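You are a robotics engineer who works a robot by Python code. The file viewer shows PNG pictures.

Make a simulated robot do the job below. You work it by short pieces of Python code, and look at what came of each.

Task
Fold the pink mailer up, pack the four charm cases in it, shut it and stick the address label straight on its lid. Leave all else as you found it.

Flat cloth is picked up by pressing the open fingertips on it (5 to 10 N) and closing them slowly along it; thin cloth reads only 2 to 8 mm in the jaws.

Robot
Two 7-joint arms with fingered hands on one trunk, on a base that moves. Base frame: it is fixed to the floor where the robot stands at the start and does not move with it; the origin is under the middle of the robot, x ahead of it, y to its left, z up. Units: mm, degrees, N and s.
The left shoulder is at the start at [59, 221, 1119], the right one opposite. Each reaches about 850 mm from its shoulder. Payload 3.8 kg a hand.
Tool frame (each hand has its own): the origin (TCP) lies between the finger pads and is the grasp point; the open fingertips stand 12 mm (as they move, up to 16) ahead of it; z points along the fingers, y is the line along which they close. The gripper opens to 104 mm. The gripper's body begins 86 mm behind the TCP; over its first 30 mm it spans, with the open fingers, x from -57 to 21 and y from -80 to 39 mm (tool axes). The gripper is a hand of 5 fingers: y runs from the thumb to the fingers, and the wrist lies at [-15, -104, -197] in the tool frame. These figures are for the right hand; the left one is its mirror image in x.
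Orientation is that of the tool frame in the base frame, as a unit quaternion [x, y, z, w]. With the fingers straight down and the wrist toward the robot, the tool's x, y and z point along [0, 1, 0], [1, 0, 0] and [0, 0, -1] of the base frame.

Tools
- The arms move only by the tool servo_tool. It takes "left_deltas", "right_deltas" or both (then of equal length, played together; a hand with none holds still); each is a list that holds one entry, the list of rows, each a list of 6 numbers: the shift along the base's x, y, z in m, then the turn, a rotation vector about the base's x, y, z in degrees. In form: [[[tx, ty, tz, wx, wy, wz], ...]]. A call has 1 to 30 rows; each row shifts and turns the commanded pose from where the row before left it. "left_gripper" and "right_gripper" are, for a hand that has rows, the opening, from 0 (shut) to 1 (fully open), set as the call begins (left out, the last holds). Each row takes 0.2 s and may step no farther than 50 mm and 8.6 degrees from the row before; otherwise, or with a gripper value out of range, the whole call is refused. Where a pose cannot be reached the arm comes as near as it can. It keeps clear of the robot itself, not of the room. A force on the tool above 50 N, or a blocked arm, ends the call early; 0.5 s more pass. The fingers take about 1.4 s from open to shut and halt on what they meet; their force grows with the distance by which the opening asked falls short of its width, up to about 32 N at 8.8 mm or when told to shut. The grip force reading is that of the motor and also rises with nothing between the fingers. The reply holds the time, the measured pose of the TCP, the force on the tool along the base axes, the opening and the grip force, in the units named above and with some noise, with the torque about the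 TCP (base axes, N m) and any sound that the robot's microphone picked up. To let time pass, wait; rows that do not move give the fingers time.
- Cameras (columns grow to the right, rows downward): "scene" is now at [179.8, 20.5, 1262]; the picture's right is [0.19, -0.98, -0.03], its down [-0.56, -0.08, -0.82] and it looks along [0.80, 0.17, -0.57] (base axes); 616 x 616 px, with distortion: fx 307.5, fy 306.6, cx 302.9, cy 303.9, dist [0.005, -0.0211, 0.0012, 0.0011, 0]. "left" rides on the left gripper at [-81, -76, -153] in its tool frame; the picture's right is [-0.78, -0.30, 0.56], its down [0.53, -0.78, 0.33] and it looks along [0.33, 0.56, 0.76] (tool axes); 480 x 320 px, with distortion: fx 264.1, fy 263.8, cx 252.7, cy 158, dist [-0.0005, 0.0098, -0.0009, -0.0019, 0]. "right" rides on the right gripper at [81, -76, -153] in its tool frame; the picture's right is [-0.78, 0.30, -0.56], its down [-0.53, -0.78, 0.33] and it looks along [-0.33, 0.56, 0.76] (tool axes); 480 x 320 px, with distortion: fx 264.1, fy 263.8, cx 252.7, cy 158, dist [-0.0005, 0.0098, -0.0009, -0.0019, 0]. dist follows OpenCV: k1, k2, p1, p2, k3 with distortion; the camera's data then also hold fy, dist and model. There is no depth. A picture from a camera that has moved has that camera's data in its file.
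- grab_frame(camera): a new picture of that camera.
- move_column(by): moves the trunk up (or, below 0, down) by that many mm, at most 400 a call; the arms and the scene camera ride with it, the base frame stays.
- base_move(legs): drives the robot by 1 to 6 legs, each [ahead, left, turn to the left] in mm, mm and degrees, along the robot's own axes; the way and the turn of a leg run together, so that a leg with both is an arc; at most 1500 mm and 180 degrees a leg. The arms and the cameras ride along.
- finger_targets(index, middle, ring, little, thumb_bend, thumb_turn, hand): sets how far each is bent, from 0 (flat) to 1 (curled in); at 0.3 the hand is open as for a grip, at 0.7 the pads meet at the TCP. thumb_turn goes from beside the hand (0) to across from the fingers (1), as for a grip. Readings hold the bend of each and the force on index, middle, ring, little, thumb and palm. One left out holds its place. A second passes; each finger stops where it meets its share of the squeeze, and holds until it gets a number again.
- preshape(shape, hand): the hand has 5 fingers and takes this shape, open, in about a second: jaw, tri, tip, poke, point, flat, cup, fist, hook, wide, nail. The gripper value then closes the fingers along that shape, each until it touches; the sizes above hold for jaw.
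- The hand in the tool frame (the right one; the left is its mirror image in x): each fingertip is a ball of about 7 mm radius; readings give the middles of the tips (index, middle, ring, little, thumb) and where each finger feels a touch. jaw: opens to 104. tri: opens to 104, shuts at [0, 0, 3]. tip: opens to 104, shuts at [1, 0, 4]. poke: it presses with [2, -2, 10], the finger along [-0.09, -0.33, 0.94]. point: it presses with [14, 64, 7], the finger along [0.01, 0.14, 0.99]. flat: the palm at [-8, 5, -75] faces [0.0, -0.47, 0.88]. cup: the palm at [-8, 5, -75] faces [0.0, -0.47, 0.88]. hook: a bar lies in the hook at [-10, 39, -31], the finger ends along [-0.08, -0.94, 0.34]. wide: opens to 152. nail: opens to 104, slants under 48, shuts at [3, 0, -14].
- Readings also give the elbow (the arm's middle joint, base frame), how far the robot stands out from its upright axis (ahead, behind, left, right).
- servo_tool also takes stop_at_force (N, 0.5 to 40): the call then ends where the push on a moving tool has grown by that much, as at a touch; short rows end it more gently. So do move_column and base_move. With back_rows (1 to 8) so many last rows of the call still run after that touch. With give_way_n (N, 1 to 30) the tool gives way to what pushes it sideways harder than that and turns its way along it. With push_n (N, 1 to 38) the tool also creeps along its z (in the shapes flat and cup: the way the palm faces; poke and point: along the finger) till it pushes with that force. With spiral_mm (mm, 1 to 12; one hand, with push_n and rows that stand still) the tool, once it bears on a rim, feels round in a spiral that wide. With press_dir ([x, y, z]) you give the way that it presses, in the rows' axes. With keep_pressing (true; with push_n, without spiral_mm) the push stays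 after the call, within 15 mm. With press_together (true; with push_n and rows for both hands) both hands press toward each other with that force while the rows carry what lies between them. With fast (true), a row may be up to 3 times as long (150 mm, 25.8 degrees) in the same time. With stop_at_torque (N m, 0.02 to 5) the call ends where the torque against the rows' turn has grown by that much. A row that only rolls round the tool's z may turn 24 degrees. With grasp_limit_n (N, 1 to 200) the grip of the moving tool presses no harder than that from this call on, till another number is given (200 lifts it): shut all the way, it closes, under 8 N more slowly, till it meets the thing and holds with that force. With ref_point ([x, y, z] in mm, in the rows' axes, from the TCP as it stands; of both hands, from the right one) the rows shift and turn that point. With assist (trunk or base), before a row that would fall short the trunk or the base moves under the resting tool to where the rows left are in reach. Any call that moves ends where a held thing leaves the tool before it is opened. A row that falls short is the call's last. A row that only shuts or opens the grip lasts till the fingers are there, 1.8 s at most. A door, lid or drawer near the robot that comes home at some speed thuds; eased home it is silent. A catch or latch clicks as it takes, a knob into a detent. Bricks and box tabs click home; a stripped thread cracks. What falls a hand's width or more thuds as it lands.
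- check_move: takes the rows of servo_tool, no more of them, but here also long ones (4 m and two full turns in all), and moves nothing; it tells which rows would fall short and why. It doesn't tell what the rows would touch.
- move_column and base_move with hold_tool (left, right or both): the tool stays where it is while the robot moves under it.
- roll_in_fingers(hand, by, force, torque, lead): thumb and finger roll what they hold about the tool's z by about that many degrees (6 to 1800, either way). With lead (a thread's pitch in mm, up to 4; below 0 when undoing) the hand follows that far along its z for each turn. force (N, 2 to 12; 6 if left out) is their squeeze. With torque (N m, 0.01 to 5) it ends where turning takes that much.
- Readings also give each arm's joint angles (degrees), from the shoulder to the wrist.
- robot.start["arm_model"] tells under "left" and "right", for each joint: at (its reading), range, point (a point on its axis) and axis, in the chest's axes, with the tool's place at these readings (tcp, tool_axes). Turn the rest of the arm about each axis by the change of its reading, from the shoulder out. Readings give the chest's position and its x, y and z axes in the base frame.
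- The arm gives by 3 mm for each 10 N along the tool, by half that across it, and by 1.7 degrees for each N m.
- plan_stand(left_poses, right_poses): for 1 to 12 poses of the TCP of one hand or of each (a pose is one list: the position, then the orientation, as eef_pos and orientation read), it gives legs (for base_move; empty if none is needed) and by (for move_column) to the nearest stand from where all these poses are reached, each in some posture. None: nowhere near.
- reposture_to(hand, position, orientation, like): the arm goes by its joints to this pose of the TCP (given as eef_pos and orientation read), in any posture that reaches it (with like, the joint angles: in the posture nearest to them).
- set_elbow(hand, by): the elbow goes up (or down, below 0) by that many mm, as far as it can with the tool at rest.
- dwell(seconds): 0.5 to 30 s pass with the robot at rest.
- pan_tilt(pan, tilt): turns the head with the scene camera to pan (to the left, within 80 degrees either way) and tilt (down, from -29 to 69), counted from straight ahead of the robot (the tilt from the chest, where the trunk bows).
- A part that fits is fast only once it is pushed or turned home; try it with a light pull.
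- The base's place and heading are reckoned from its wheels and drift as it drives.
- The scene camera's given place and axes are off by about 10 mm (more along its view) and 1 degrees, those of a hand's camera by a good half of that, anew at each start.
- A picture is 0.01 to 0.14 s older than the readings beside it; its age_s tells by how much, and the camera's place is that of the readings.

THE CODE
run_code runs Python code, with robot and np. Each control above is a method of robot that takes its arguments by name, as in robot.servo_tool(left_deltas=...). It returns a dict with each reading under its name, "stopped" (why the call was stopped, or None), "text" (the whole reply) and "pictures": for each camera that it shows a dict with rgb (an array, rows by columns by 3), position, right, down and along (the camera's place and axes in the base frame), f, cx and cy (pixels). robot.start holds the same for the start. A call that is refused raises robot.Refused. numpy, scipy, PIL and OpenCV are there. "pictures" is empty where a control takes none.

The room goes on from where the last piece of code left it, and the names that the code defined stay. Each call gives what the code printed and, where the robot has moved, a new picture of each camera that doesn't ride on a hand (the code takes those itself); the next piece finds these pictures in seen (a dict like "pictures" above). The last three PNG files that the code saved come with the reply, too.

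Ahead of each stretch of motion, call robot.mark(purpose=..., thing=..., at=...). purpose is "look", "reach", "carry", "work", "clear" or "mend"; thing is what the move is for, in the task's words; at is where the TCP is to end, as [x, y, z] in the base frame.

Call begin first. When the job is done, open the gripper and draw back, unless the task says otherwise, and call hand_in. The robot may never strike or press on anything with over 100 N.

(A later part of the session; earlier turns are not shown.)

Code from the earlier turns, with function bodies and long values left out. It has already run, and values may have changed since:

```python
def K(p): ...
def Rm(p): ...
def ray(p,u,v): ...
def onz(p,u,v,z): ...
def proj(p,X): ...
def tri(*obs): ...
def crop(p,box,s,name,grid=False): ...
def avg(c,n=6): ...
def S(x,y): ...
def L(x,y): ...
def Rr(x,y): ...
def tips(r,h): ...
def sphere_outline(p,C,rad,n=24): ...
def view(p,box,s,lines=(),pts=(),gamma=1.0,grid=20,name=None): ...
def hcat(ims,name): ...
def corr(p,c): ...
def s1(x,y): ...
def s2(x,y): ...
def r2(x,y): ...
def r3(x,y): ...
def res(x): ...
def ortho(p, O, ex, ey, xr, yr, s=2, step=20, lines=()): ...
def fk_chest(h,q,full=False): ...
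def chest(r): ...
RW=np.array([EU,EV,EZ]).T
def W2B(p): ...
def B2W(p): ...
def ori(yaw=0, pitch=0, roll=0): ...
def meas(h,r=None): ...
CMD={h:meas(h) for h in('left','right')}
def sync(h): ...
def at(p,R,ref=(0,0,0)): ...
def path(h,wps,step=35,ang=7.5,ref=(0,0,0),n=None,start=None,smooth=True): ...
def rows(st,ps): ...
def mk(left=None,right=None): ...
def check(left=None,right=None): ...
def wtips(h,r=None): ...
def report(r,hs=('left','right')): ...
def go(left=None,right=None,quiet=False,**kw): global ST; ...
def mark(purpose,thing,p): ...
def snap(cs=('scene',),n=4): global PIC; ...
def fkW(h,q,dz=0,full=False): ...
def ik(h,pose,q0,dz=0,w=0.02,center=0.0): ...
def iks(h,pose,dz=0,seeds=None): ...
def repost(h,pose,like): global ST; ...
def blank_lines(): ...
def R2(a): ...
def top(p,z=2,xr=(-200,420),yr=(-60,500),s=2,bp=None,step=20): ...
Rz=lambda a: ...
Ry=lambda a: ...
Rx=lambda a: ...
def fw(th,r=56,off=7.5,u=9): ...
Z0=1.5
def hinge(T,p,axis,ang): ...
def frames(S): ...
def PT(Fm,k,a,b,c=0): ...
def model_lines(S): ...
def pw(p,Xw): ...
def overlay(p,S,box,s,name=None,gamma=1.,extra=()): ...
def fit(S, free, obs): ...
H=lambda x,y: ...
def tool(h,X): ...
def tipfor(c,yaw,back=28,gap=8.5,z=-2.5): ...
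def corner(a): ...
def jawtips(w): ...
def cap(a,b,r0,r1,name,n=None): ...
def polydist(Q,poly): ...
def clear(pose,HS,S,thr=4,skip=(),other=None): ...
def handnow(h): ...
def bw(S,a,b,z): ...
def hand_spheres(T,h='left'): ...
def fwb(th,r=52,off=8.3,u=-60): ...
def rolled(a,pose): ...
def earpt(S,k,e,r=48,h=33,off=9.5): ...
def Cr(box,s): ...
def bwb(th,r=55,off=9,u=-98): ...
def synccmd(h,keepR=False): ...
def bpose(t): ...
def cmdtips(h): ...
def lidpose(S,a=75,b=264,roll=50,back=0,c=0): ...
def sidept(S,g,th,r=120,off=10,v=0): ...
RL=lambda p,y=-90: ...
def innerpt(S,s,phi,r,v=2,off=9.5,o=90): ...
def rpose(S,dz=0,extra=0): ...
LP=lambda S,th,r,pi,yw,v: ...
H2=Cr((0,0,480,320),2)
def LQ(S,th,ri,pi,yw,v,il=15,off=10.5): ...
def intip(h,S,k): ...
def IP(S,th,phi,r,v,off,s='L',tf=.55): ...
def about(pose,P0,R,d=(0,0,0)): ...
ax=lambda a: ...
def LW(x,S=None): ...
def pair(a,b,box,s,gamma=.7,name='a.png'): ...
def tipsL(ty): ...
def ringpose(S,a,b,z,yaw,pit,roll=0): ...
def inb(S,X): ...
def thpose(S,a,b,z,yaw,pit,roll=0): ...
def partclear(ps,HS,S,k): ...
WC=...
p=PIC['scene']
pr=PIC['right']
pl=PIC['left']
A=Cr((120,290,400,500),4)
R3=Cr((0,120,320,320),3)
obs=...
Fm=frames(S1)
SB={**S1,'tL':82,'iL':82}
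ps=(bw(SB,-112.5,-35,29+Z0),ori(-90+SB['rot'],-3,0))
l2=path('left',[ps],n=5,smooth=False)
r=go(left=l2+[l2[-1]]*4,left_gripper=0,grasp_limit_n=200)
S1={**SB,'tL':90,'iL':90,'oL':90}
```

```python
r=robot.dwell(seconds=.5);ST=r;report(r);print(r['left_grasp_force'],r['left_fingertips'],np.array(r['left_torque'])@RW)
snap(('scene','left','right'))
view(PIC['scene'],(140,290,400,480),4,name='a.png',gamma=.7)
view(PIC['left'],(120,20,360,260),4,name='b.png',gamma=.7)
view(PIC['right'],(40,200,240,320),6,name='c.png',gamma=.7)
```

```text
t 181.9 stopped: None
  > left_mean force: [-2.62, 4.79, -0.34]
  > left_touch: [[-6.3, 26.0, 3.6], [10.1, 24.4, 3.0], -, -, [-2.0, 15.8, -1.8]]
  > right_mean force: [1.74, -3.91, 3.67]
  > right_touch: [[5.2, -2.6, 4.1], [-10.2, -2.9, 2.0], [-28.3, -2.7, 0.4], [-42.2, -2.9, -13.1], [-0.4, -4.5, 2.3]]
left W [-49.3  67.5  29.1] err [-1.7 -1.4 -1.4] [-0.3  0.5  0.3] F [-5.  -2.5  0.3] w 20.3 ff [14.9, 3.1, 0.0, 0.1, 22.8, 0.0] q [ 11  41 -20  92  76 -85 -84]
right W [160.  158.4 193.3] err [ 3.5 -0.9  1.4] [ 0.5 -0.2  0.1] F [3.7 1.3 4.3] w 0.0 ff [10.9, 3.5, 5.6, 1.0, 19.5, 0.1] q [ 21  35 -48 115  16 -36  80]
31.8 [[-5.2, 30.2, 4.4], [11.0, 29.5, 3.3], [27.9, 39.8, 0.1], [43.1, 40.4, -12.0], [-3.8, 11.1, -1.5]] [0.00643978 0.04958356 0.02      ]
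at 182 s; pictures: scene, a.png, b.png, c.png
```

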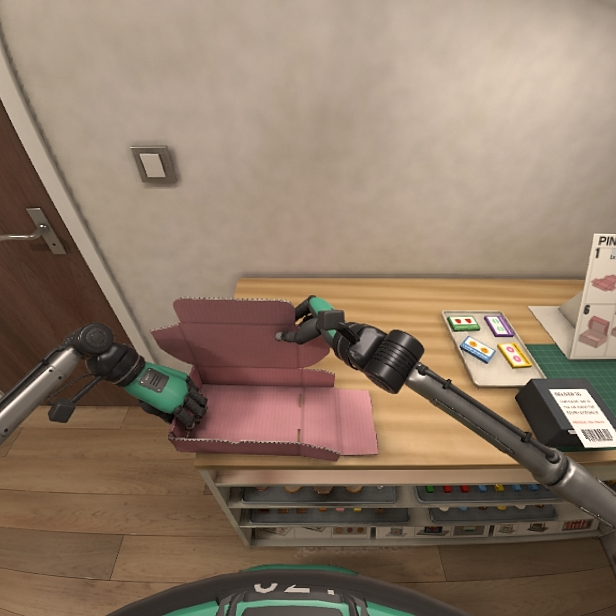

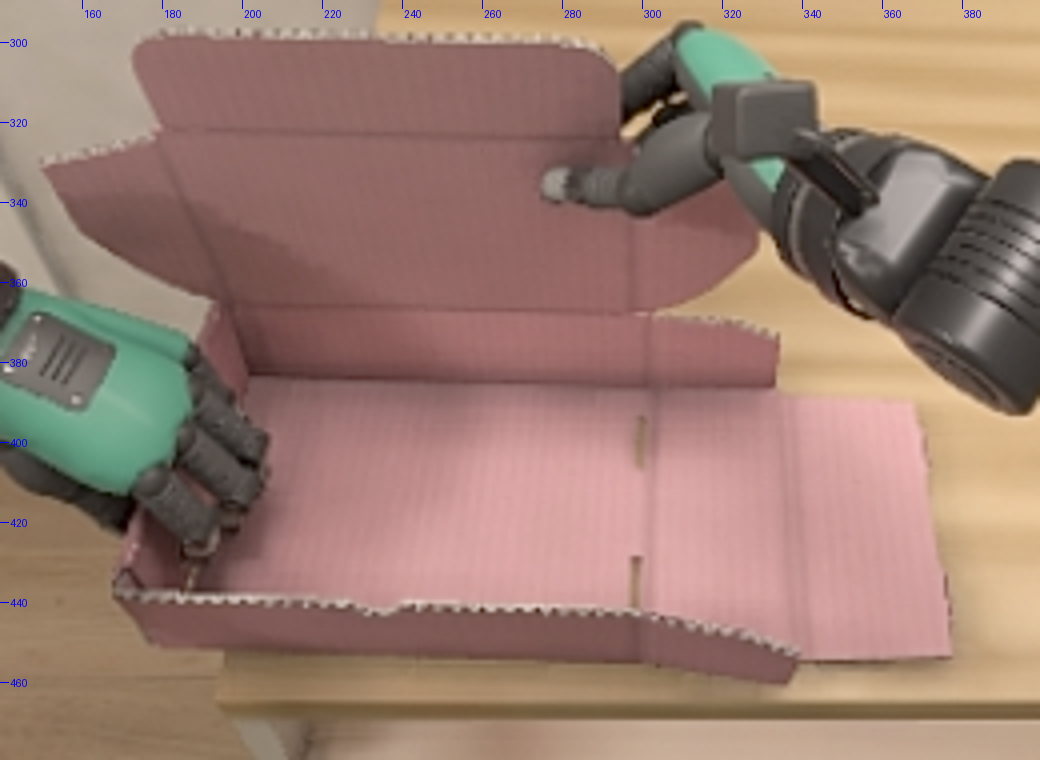

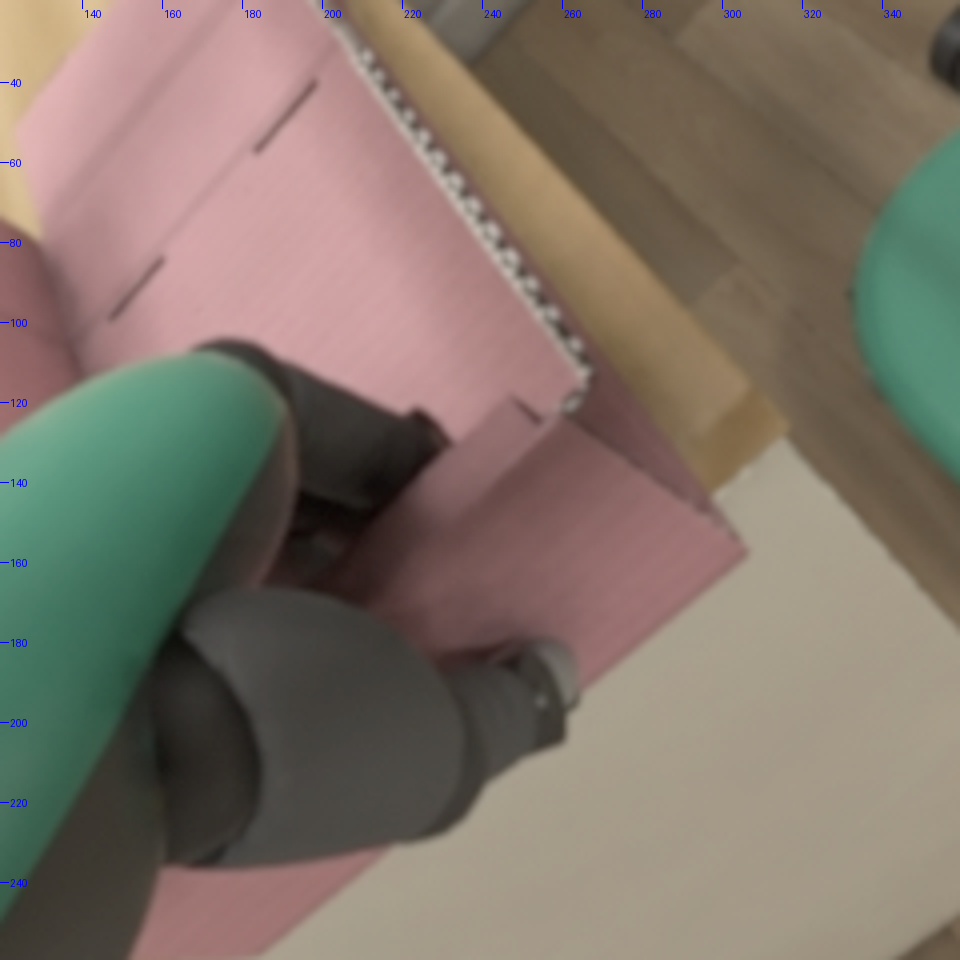

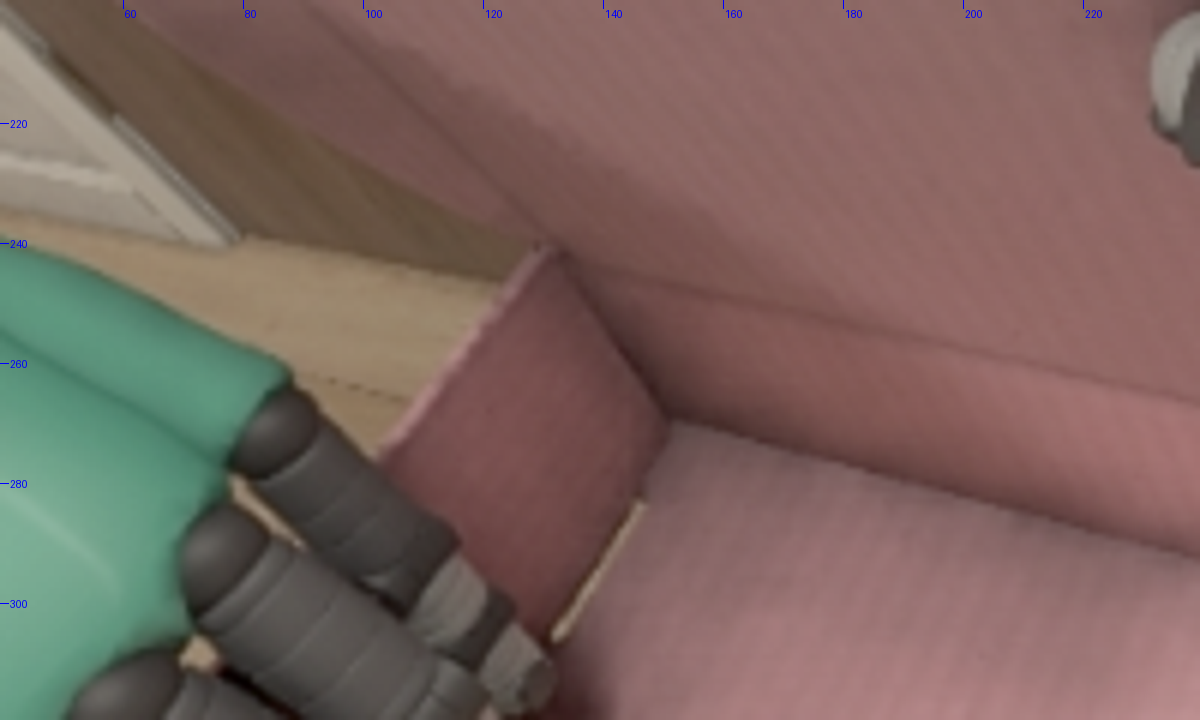

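```python
print(ST['text']);print(ST.keys())
snap(('scene','right','left'),8)
view(PIC['scene'],(160,355,230,460),10,name='a.png',gamma=.6,grid=10)
view(PIC['right'],(100,230,170,320),12,name='b.png',gamma=.6,grid=10)
view(PIC['left'],(220,95,320,175),12,name='c.png',gamma=.7,grid=10)
```

```text
t: 181.9
left_eef_pos: [480.3, 644.9, 879.1]
left_orientation: [0.999, -0.012, -0.003, -0.03]
left_contact_force: [-3.1, 4.6, 0.3]
left_mean force: [-2.62, 4.79, -0.34]
left_torque: [0.05, 0.0, 0.02]
left_width: 20.3
left_grasp_force: 31.8
left_shape: jaw
left_bend: [0.52, 0.54, 0.45, 0.45, 0.76, 1.0]
left_finger forces: [14.9, 3.1, 0.0, 0.1, 22.8, 0.0]
left_fingertips: [[-5.2, 30.2, 4.4], [11.0, 29.5, 3.3], [27.9, 39.8, 0.1], [43.1, 40.4, -12.0], [-3.8, 11.1, -1.5]]
left_touch: [[-6.3, 26.0, 3.6], [10.1, 24.4, 3.0], -, -, [-2.0, 15.8, -1.8]]
left_joint angles: [10.8, 41.4, -20.1, 92.4, 75.8, -84.7, -83.9]
left_elbow: [172.4, 771.7, 1111.2]
right_eef_pos: [597.3, 449.1, 1043.3]
right_orientation: [0.584, 0.688, 0.352, -0.251]
right_contact_force: [1.8, -3.5, 4.3]
right_mean force: [1.74, -3.91, 3.67]
right_torque: [-0.09, -0.12, 0.17]
right_width: 0.0
right_grasp_force: 19.8
right_shape: wide
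right_bend: [0.7, 0.71, 0.71, 0.72, 0.68, 1.0]
right_finger forces: [10.9, 3.5, 5.6, 1.0, 19.5, 0.1]
right_fingertips: [[4.0, 2.5, 3.6], [-10.1, 2.4, 2.4], [-27.8, 1.3, 1.0], [-42.7, 2.4, -11.8], [-1.6, -9.5, 2.5]]
right_touch: [[5.2, -2.6, 4.1], [-10.2, -2.9, 2.0], [-28.3, -2.7, 0.4], [-42.2, -2.9, -13.1], [-0.4, -4.5, 2.3]]
right_joint angles: [20.8, 35.0, -47.5, 114.9, 15.6, -35.8, 80.0]
right_elbow: [307.6, 4.5, 1100.2]
trunk travel left (down, up): [-399.0, 57.0]
robot x, y, heading: [143.2, 361.9, 7.2]
stands out: [502.0, 361.0, 482.0, 445.0]
chest position: [117.4, 354.9, 1329.0]
chest axes: [[0.9921, 0.1252, -0.0094], [-0.1252, 0.9921, 0.0], [0.0094, 0.0012, 1.0]]
head pan, tilt: [0.1, 42.1]
dict_keys(['stopped', 'text', 't', 'left_eef_pos', 'left_orientation', 'left_contact_force', 'left_mean force', 'left_torque', 'left_width', 'left_grasp_force', 'left_shape', 'left_bend', 'left_finger forces', 'left_fingertips', 'left_touch', 'left_joint angles', 'left_elbow', 'right_eef_pos', 'right_orientation', 'right_contact_force', 'right_mean force', 'right_torque', 'right_width', 'right_grasp_force', 'right_shape', 'right_bend', 'right_finger forces', 'right_fingertips', 'right_touch', 'right_joint angles', 'right_elbow', 'trunk travel left (down, up)', 'robot x, y, heading', 'stands out', 'chest position', 'chest axes', 'head pan, tilt', 'pictures'])
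at 182 s; pictures: a.png, b.png, c.png
```

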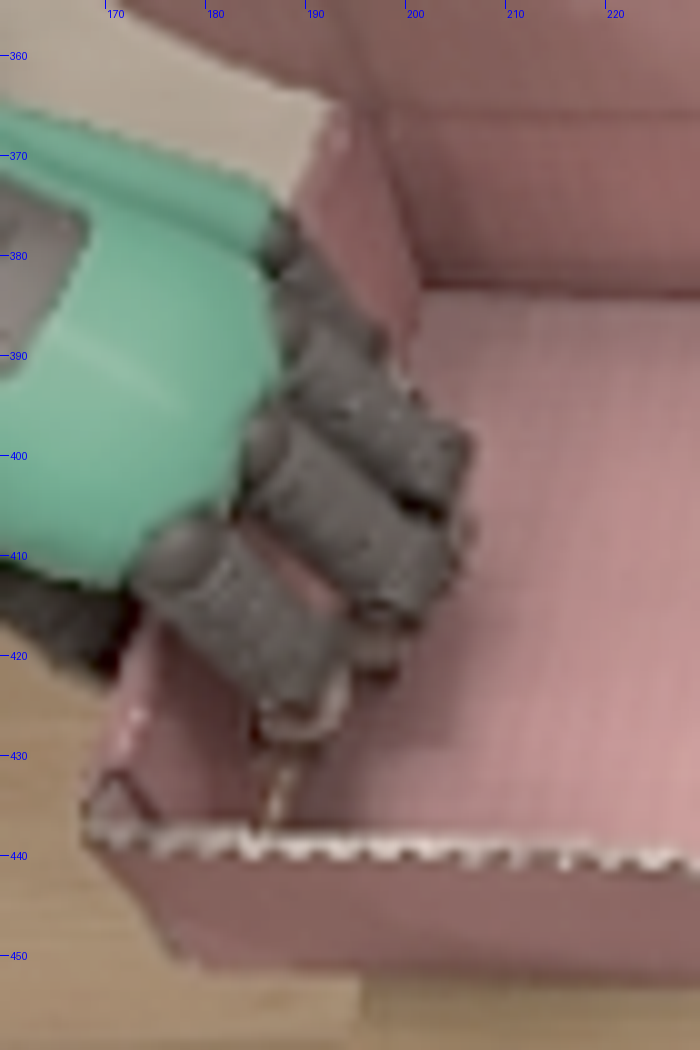

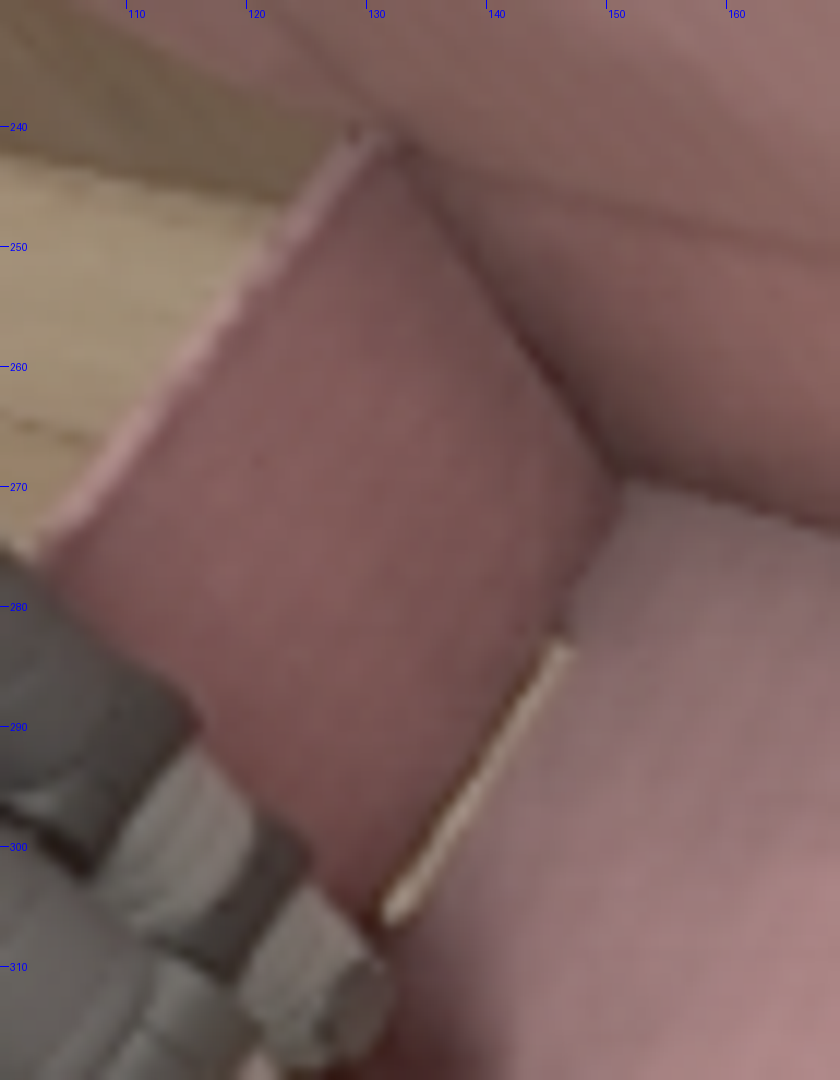

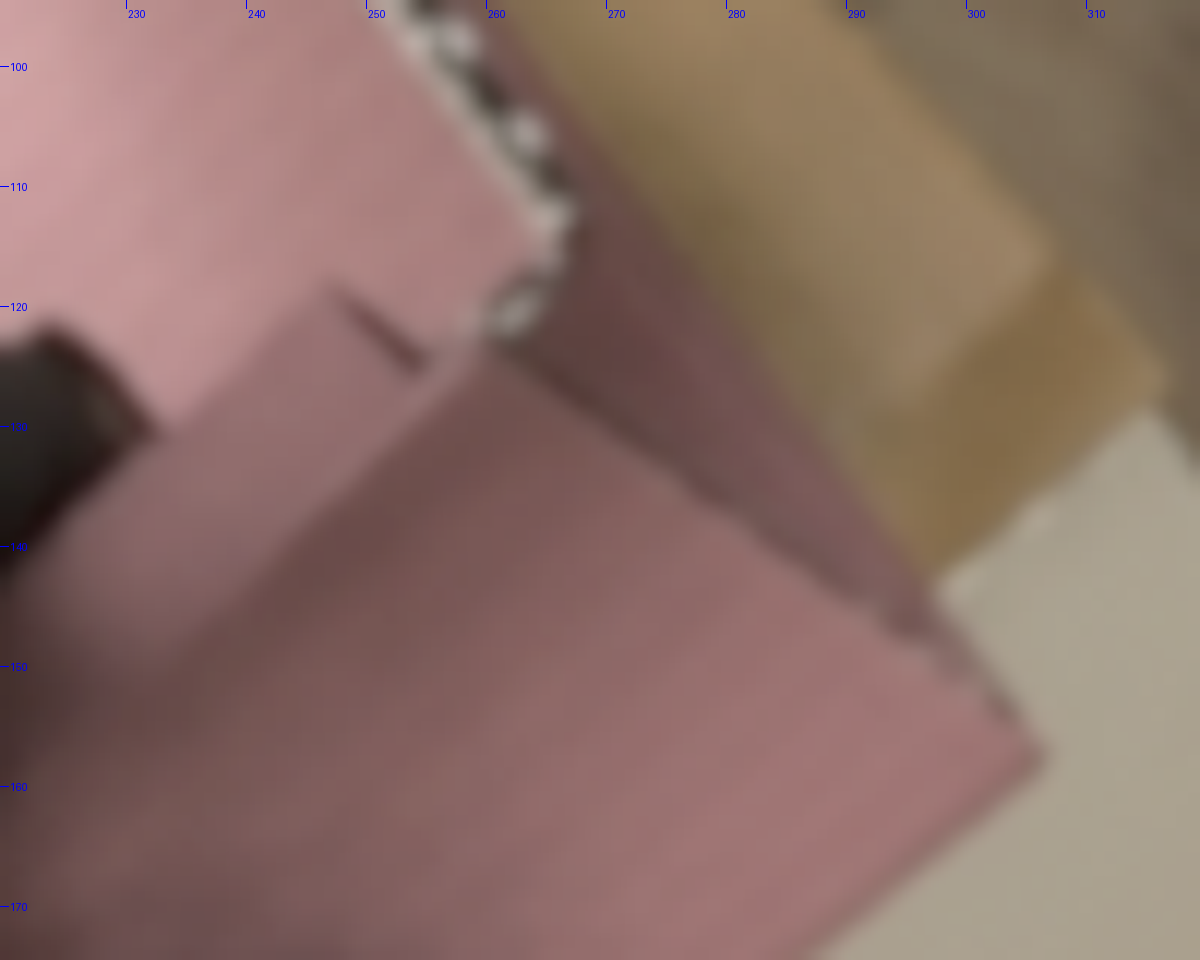

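```python
old=PIC
r=robot.finger_targets(hand='left',index=.44,middle=.45);ST=r;report(r);print(r['left_bend'],r['left_fingertips'])
r=robot.dwell(seconds=.5);ST=r;report(r);print(r['left_bend'],r['left_fingertips'])
snap(('scene','right','left'),4)
pair(old['scene'],PIC['scene'],(160,355,230,460),8,.6)
pair(old['right'],PIC['right'],(100,230,170,320),9,.6,'b.png')
```

```text
t 183.2 stopped: None
  > left_mean force: [-1.75, 2.26, 0.01]
  > left_touch: [[-6.7, 32.0, 6.1], [11.1, 30.0, 5.0], -, -, [-2.8, 12.0, -0.3]]
  > right_mean force: [1.4, -3.31, 3.59]
  > right_touch: [[4.9, -2.3, 3.8], [-9.9, -3.1, 1.6], [-28.1, -3.7, -0.5], [-41.7, -4.0, -12.7], [-0.7, -5.2, 2.8]]
left W [-48.2  69.7  30.2] err [-0.6  0.7 -0.3] [-0.2  0.2  0.2] F [-1.9 -1.9 -0.3] w 16.4 ff [1.0, 1.3, 0.0, 0.1, 4.1, 0.0] q [ 11  41 -20  92  76 -85 -84]
right W [158.3 158.8 192.6] err [ 1.8 -0.5  0.7] [ 0.5 -0.1  0.3] F [2.1 1.5 4. ] w 0.0 ff [10.4, 3.4, 5.9, 0.5, 18.7, 0.1] q [ 21  35 -48 115  16 -36  80]
[0.46, 0.49, 0.45, 0.45, 0.76, 1.0] [[-4.6, 37.7, 3.6], [10.6, 35.5, 2.6], [27.9, 39.8, 0.1], [43.1, 40.4, -12.0], [-4.3, 6.4, 0.3]]
t 183.8 stopped: None
  > left_mean force: [-1.73, 1.73, 0.26]
  > left_touch: [[-6.3, 34.9, 6.1], [10.0, 32.4, 5.5], -, -, [-2.8, 11.6, -0.7]]
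  > right_mean force: [1.17, -2.52, 2.94]
  > right_touch: [[12.5, -3.9, 3.4], [-9.7, -4.3, 2.2], [-27.6, -4.9, -0.1], -, [0.9, -7.6, 3.6]]
left W [-48.5  70.   30.4] err [-0.9  1.  -0.1] [-0.2  0.2  0.2] F [-2.3 -0.5 -0.3] w 19.6 ff [0.5, 0.6, 0.1, 0.0, 3.3, 0.0] q [ 11  41 -20  92  76 -85 -84]
right W [157.4 159.6 192.8] err [0.9 0.4 0.9] [ 0.3 -0.1  0.2] F [2.2 1.  1.8] w 0.0 ff [17.3, 1.7, 5.2, 0.0, 23.5, 0.0] q [ 21  35 -48 115  16 -36  80]
[0.44, 0.47, 0.45, 0.45, 0.76, 1.0] [[-4.6, 41.1, 4.0], [10.6, 38.2, 2.6], [27.9, 39.8, 0.1], [43.1, 40.4, -12.0], [-4.3, 6.4, 0.3]]
at 184 s; pictures: scene, a.png, b.png
```

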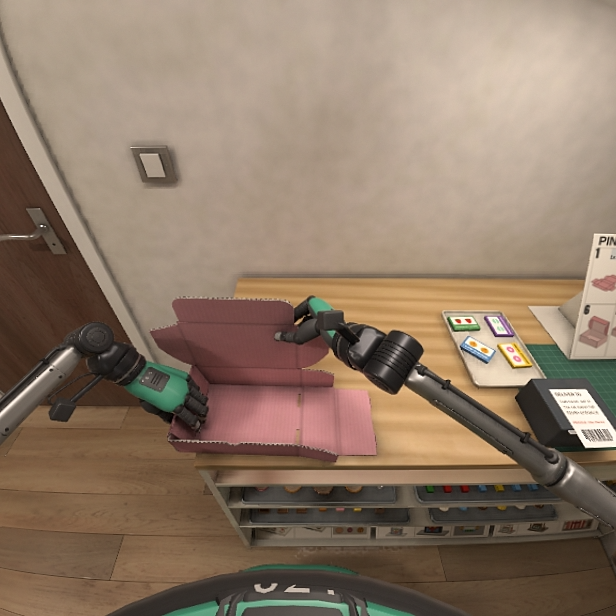

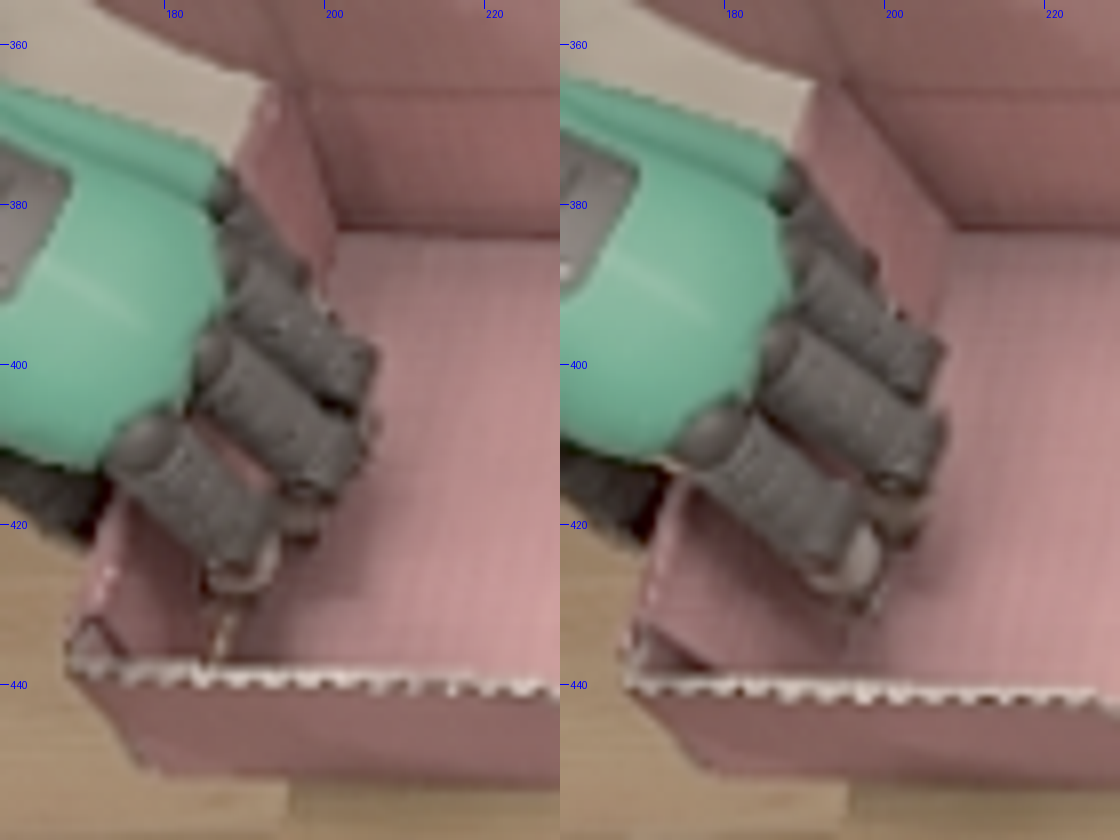

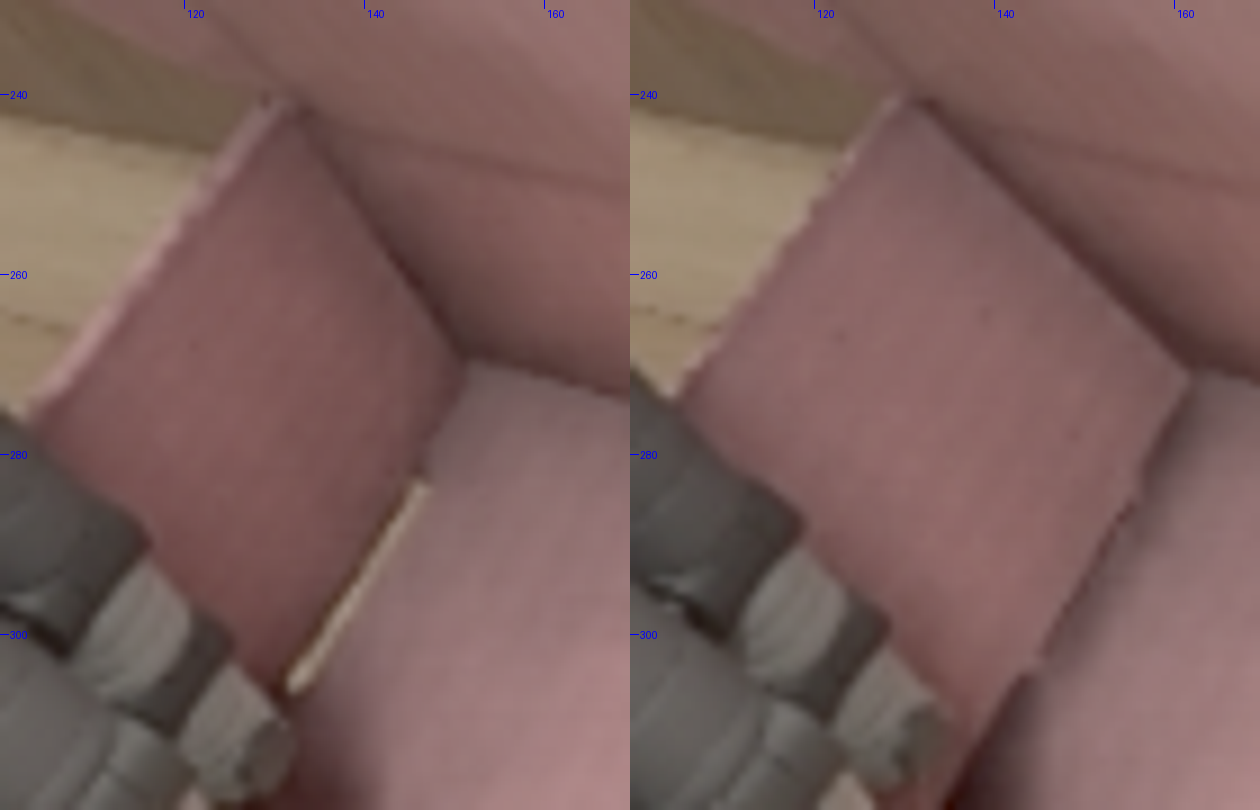

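```python
overlay(PIC['scene'],{**SB,'u':83,'v':97,'rot':-1,'B':92,'lid':-5},(140,290,400,480),5,'a.png',gamma=.7)
view(PIC['scene'],(140,290,400,480),5,name='b.png',gamma=.7)
```

```text
at 184 s; pictures: a.png, b.png
```

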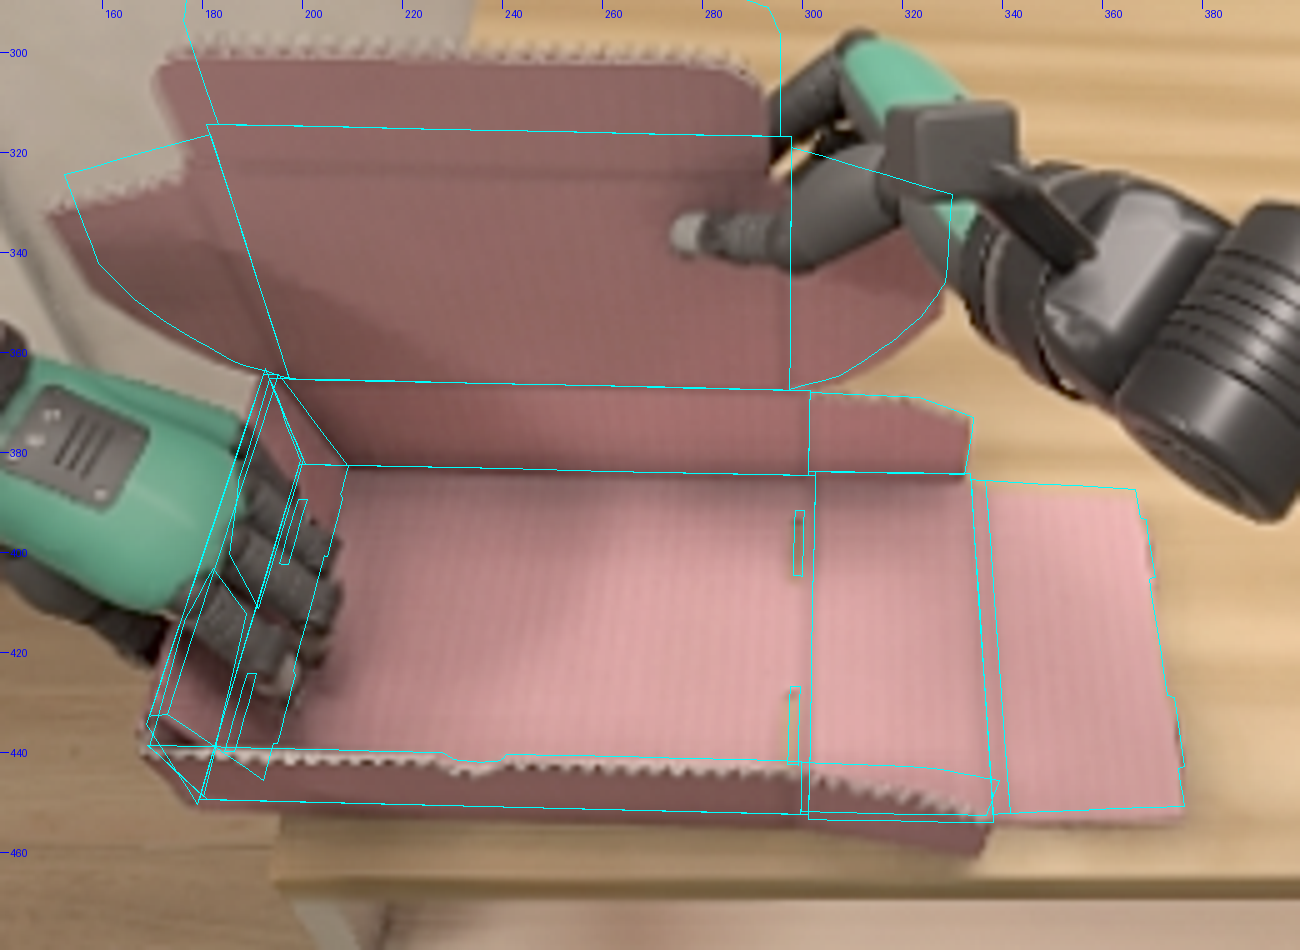

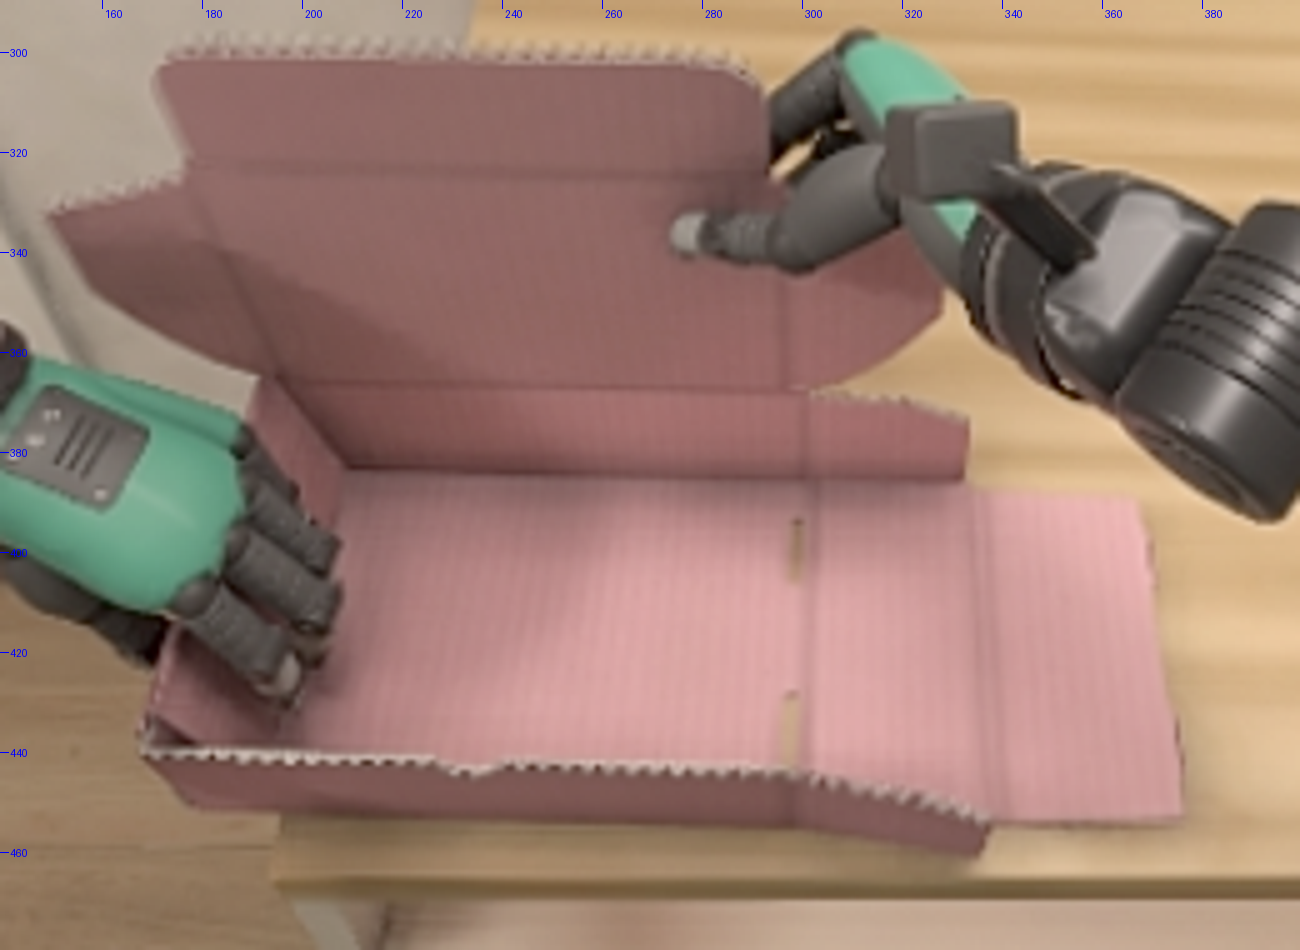

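```python
SB={**SB,'u':82,'v':95,'rot':-1,'B':91,'lid':6,'oL':90,'tL':90,'iL':90,'F':82}
r=go(left=[CMD['left']],left_gripper=0,grasp_limit_n=200)
print(r['left_fingertips'])
pl0,Rl0=CMD['left'];pin=pl0+Rl0@np.array([0,18,2.]);d=np.array([50,5,0.])
l2=path('left',[about(CMD['left'],pin,Rz(7),d)],n=5,smooth=False)
pr0,Rr0=CMD['right'];rt=path('right',[(pr0+d+[2,14,.5],Rr0)],n=5,smooth=False)
r=go(left=l2+[l2[-1]]*2,right=rt)
print(r['left_fingertips'],wtips('left').round(1))
snap(('scene','right','left'),4)
SB={**SB,'u':132,'v':100,'B':89,'lid':1}
overlay(PIC['scene'],SB,(150,280,410,470),5,'a.png',gamma=.7)
view(PIC['right'],(80,200,200,320),8,name='b.png',gamma=.6,grid=10)
```

```text
t 184.8 stopped: None
  > left_mean force: [-1.35, 3.28, 0.52]
  > left_touch: [[-6.9, 30.4, 4.7], [10.9, 27.3, 3.5], -, -, [-1.9, 17.8, -4.9]]
  > right_mean force: [1.6, -3.01, 2.1]
  > right_touch: [[7.0, -1.6, 4.4], [-10.3, -1.9, 2.4], [-27.0, -2.1, -0.5], [-41.3, -3.1, -12.0], [0.3, -5.1, 3.6]]
  > left joints allow a turn about the tool's z of: [130.0, -130.0]
left W [-49.7  68.   27.6] err [-2.1 -1.  -2.9] [-0.4  0.4  0.2] F [-6.7 -1.9  0.3] w 24.6 ff [8.1, 3.3, 0.1, 0.0, 17.8, 0.0] q [ 11  41 -20  92  76 -85 -84]
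[[-5.8, 33.9, 4.4], [10.9, 32.1, 3.0], [28.1, 37.4, 0.1], [43.3, 39.2, -11.9], [-3.2, 13.7, -5.0]]
t 186.6 stopped: None
  > left_mean force: [-0.94, 1.85, 0.11]
  > left_touch: [[-5.9, 27.5, 4.2], [9.8, 26.6, 3.8], [26.6, 25.4, 1.0], -, [-2.0, 18.1, -2.3]]
  > right_mean force: [1.15, -1.72, 0.95]
  > right_touch: [[5.8, -2.1, 3.1], [-10.1, -3.3, 1.2], [-27.4, -3.0, -0.6], [-41.1, -1.2, -12.7], [1.1, -4.7, 3.5]]
  > left joints allow a turn about the tool's z of: [140.0, -110.0]
  > right joints allow a turn about the tool's z of: [140.0, -330.0]
left W [ 1.6 71.3 30.2] err [-0.6 -0.5 -0.3] [-0.5 -0.1 -0.4] F [-1.9 -0.7 -0.8] w 17.5 ff [10.7, 7.4, 3.8, 0.0, 23.4, 0.0] q [ 10  37 -22  97  71 -80 -73]
right W [209.  179.3 193.7] err [0.5 1.1 1.3] [0.3 0.1 0.5] F [0.1 0.8 0.5] w 0.0 ff [9.1, 3.2, 5.0, 2.3, 18.7, 0.0] q [ 23  44 -47 113  26 -29  77]
[[-6.3, 33.1, 4.0], [10.9, 32.1, 3.0], [27.6, 31.7, 0.9], [42.0, 32.4, -11.4], [-2.5, 14.5, -2.2]] [[ 34.2  63.6  24.6]
 [ 34.   80.8  25.5]
 [ 34.4  97.5  27.5]
 [ 36.3 111.9  39.6]
 [ 16.1  68.2  31.7]]
at 187 s; pictures: scene, a.png, b.png
```

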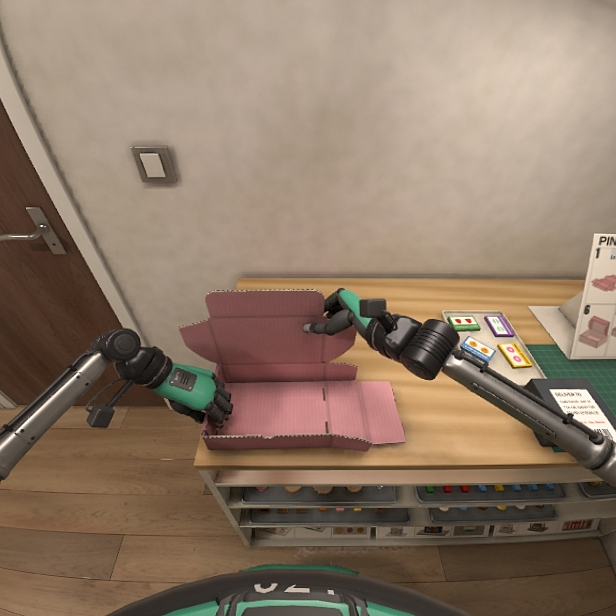

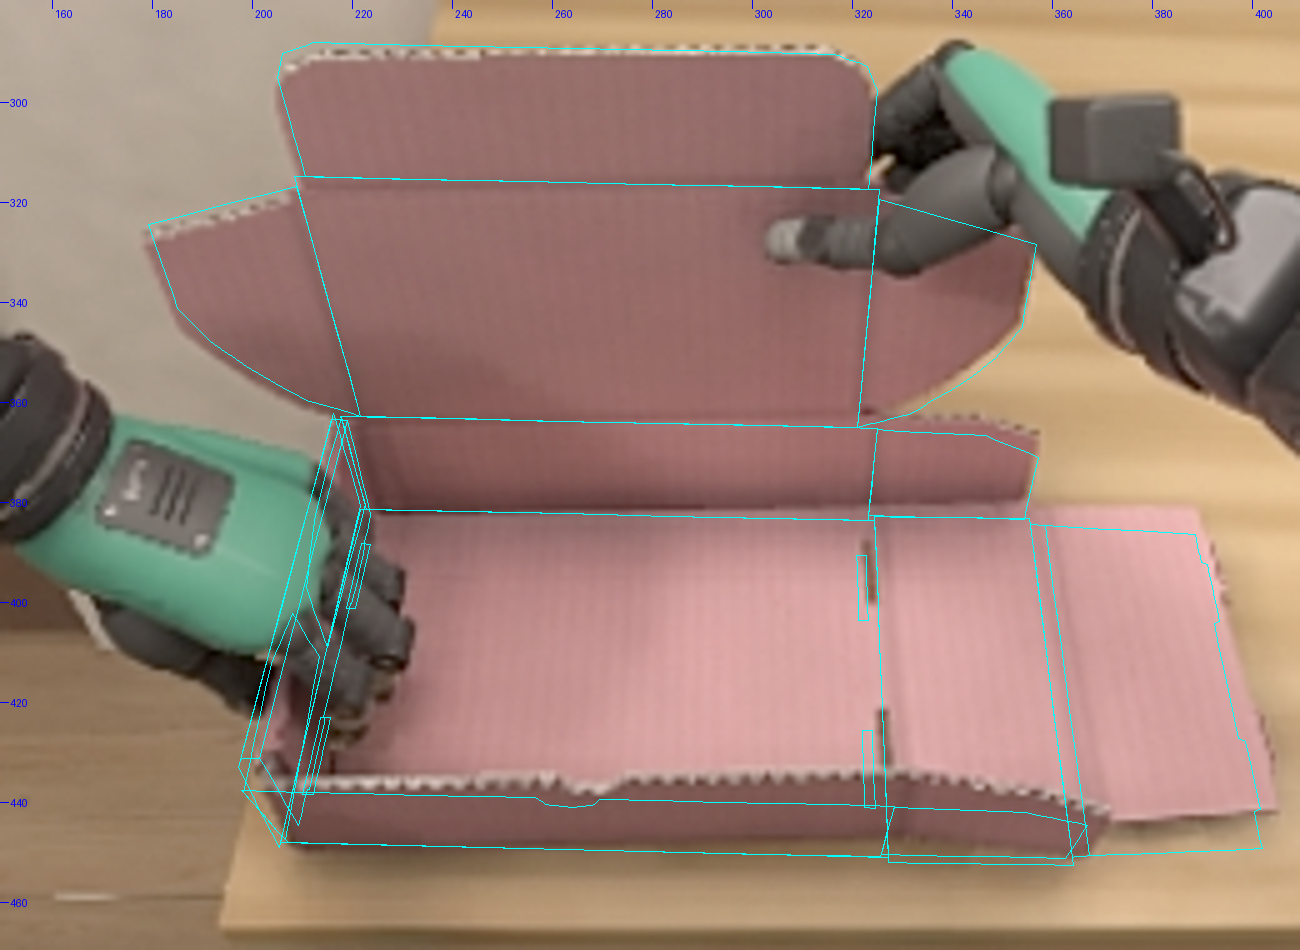

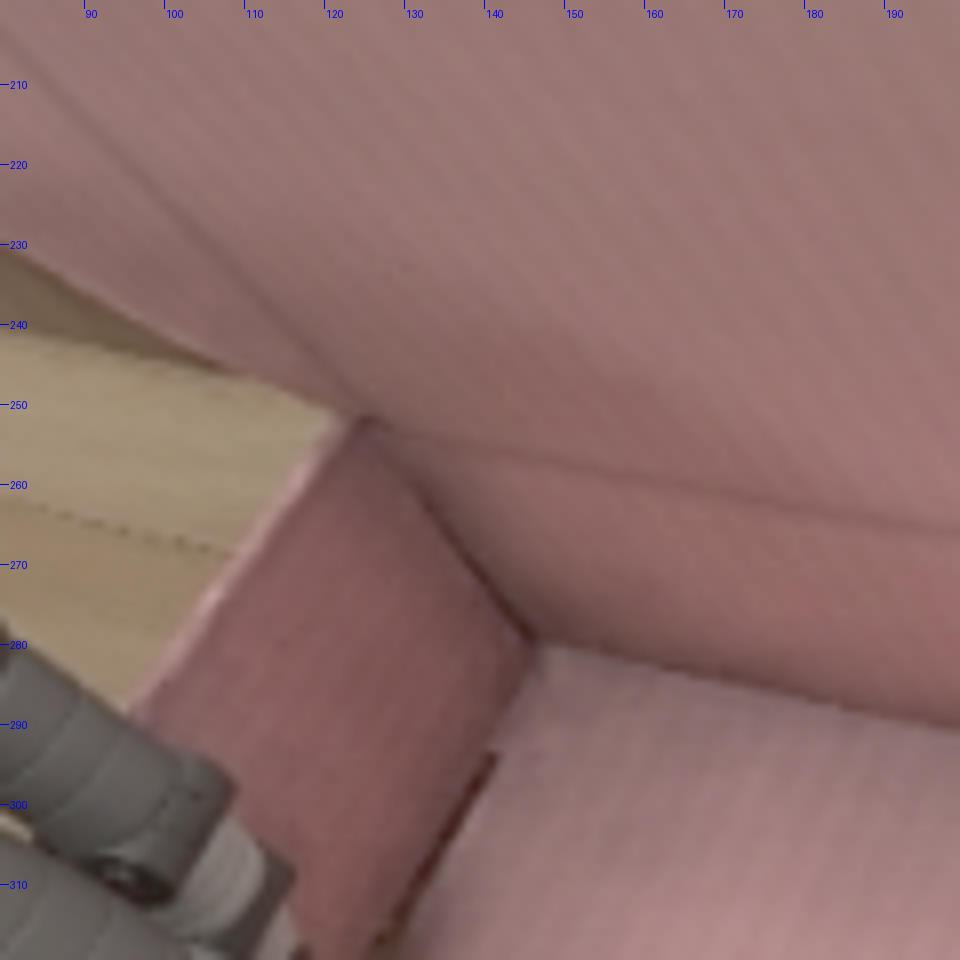

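```python
pl0,Rl0=CMD['left']
l2=[(pl0+[0,0,-k],Rl0) for k in(2,4,6,8,10,10,10)]
r=go(left=l2)
print(r['left_fingertips'],wtips('left').round(1),[k for k in r if 'sound' in k or 'hear' in k])
old=PIC;snap(('scene','right','left'),4)
overlay(PIC['scene'],{**SB,'u':139,'v':101,'rot':1},(150,280,410,470),5,'a.png',gamma=.7)
pair(old['right'],PIC['right'],(95,235,165,320),9,.6,'b.png')
pair(old['left'],PIC['left'],(210,90,320,190),6,.7,'c.png')
```

```text
t 188.3 stopped: None
  > left_mean force: [-2.98, 3.59, 13.03]
  > left_touch: [[-6.3, 27.9, 4.0], [9.7, 26.5, 2.8], [26.5, 24.8, -0.4], -, [-3.3, 17.8, -1.5]]
  > right_mean force: [1.29, -0.91, -0.25]
  > right_touch: [[6.7, -1.5, 2.3], [-9.8, -3.2, 1.8], [-27.8, -3.2, -1.0], [-41.0, -1.7, -12.5], [-0.7, -5.4, 3.1]]
  > left joints allow a turn about the tool's z of: [140.0, -110.0]
left W [ 3.9 70.9 25.9] err [ 1.7 -0.9  5.4] [-0.1 -0.5 -0.3] F [-4.1 -1.5 13.6] w 17.0 ff [10.6, 7.0, 4.2, 0.0, 25.5, 0.1] q [ 10  37 -22  96  71 -80 -74]
[[-6.2, 32.1, 4.4], [10.0, 31.1, 3.4], [28.4, 30.7, -0.6], [42.0, 32.4, -11.4], [-2.8, 13.1, -1.9]] [[ 35.5  63.4  20.1]
 [ 35.2  79.6  21.1]
 [ 35.7  98.   25.1]
 [ 38.5 111.6  35.8]
 [ 16.9  67.6  27.2]] []
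at 188 s; pictures: scene, a.png, b.png, c.png
```

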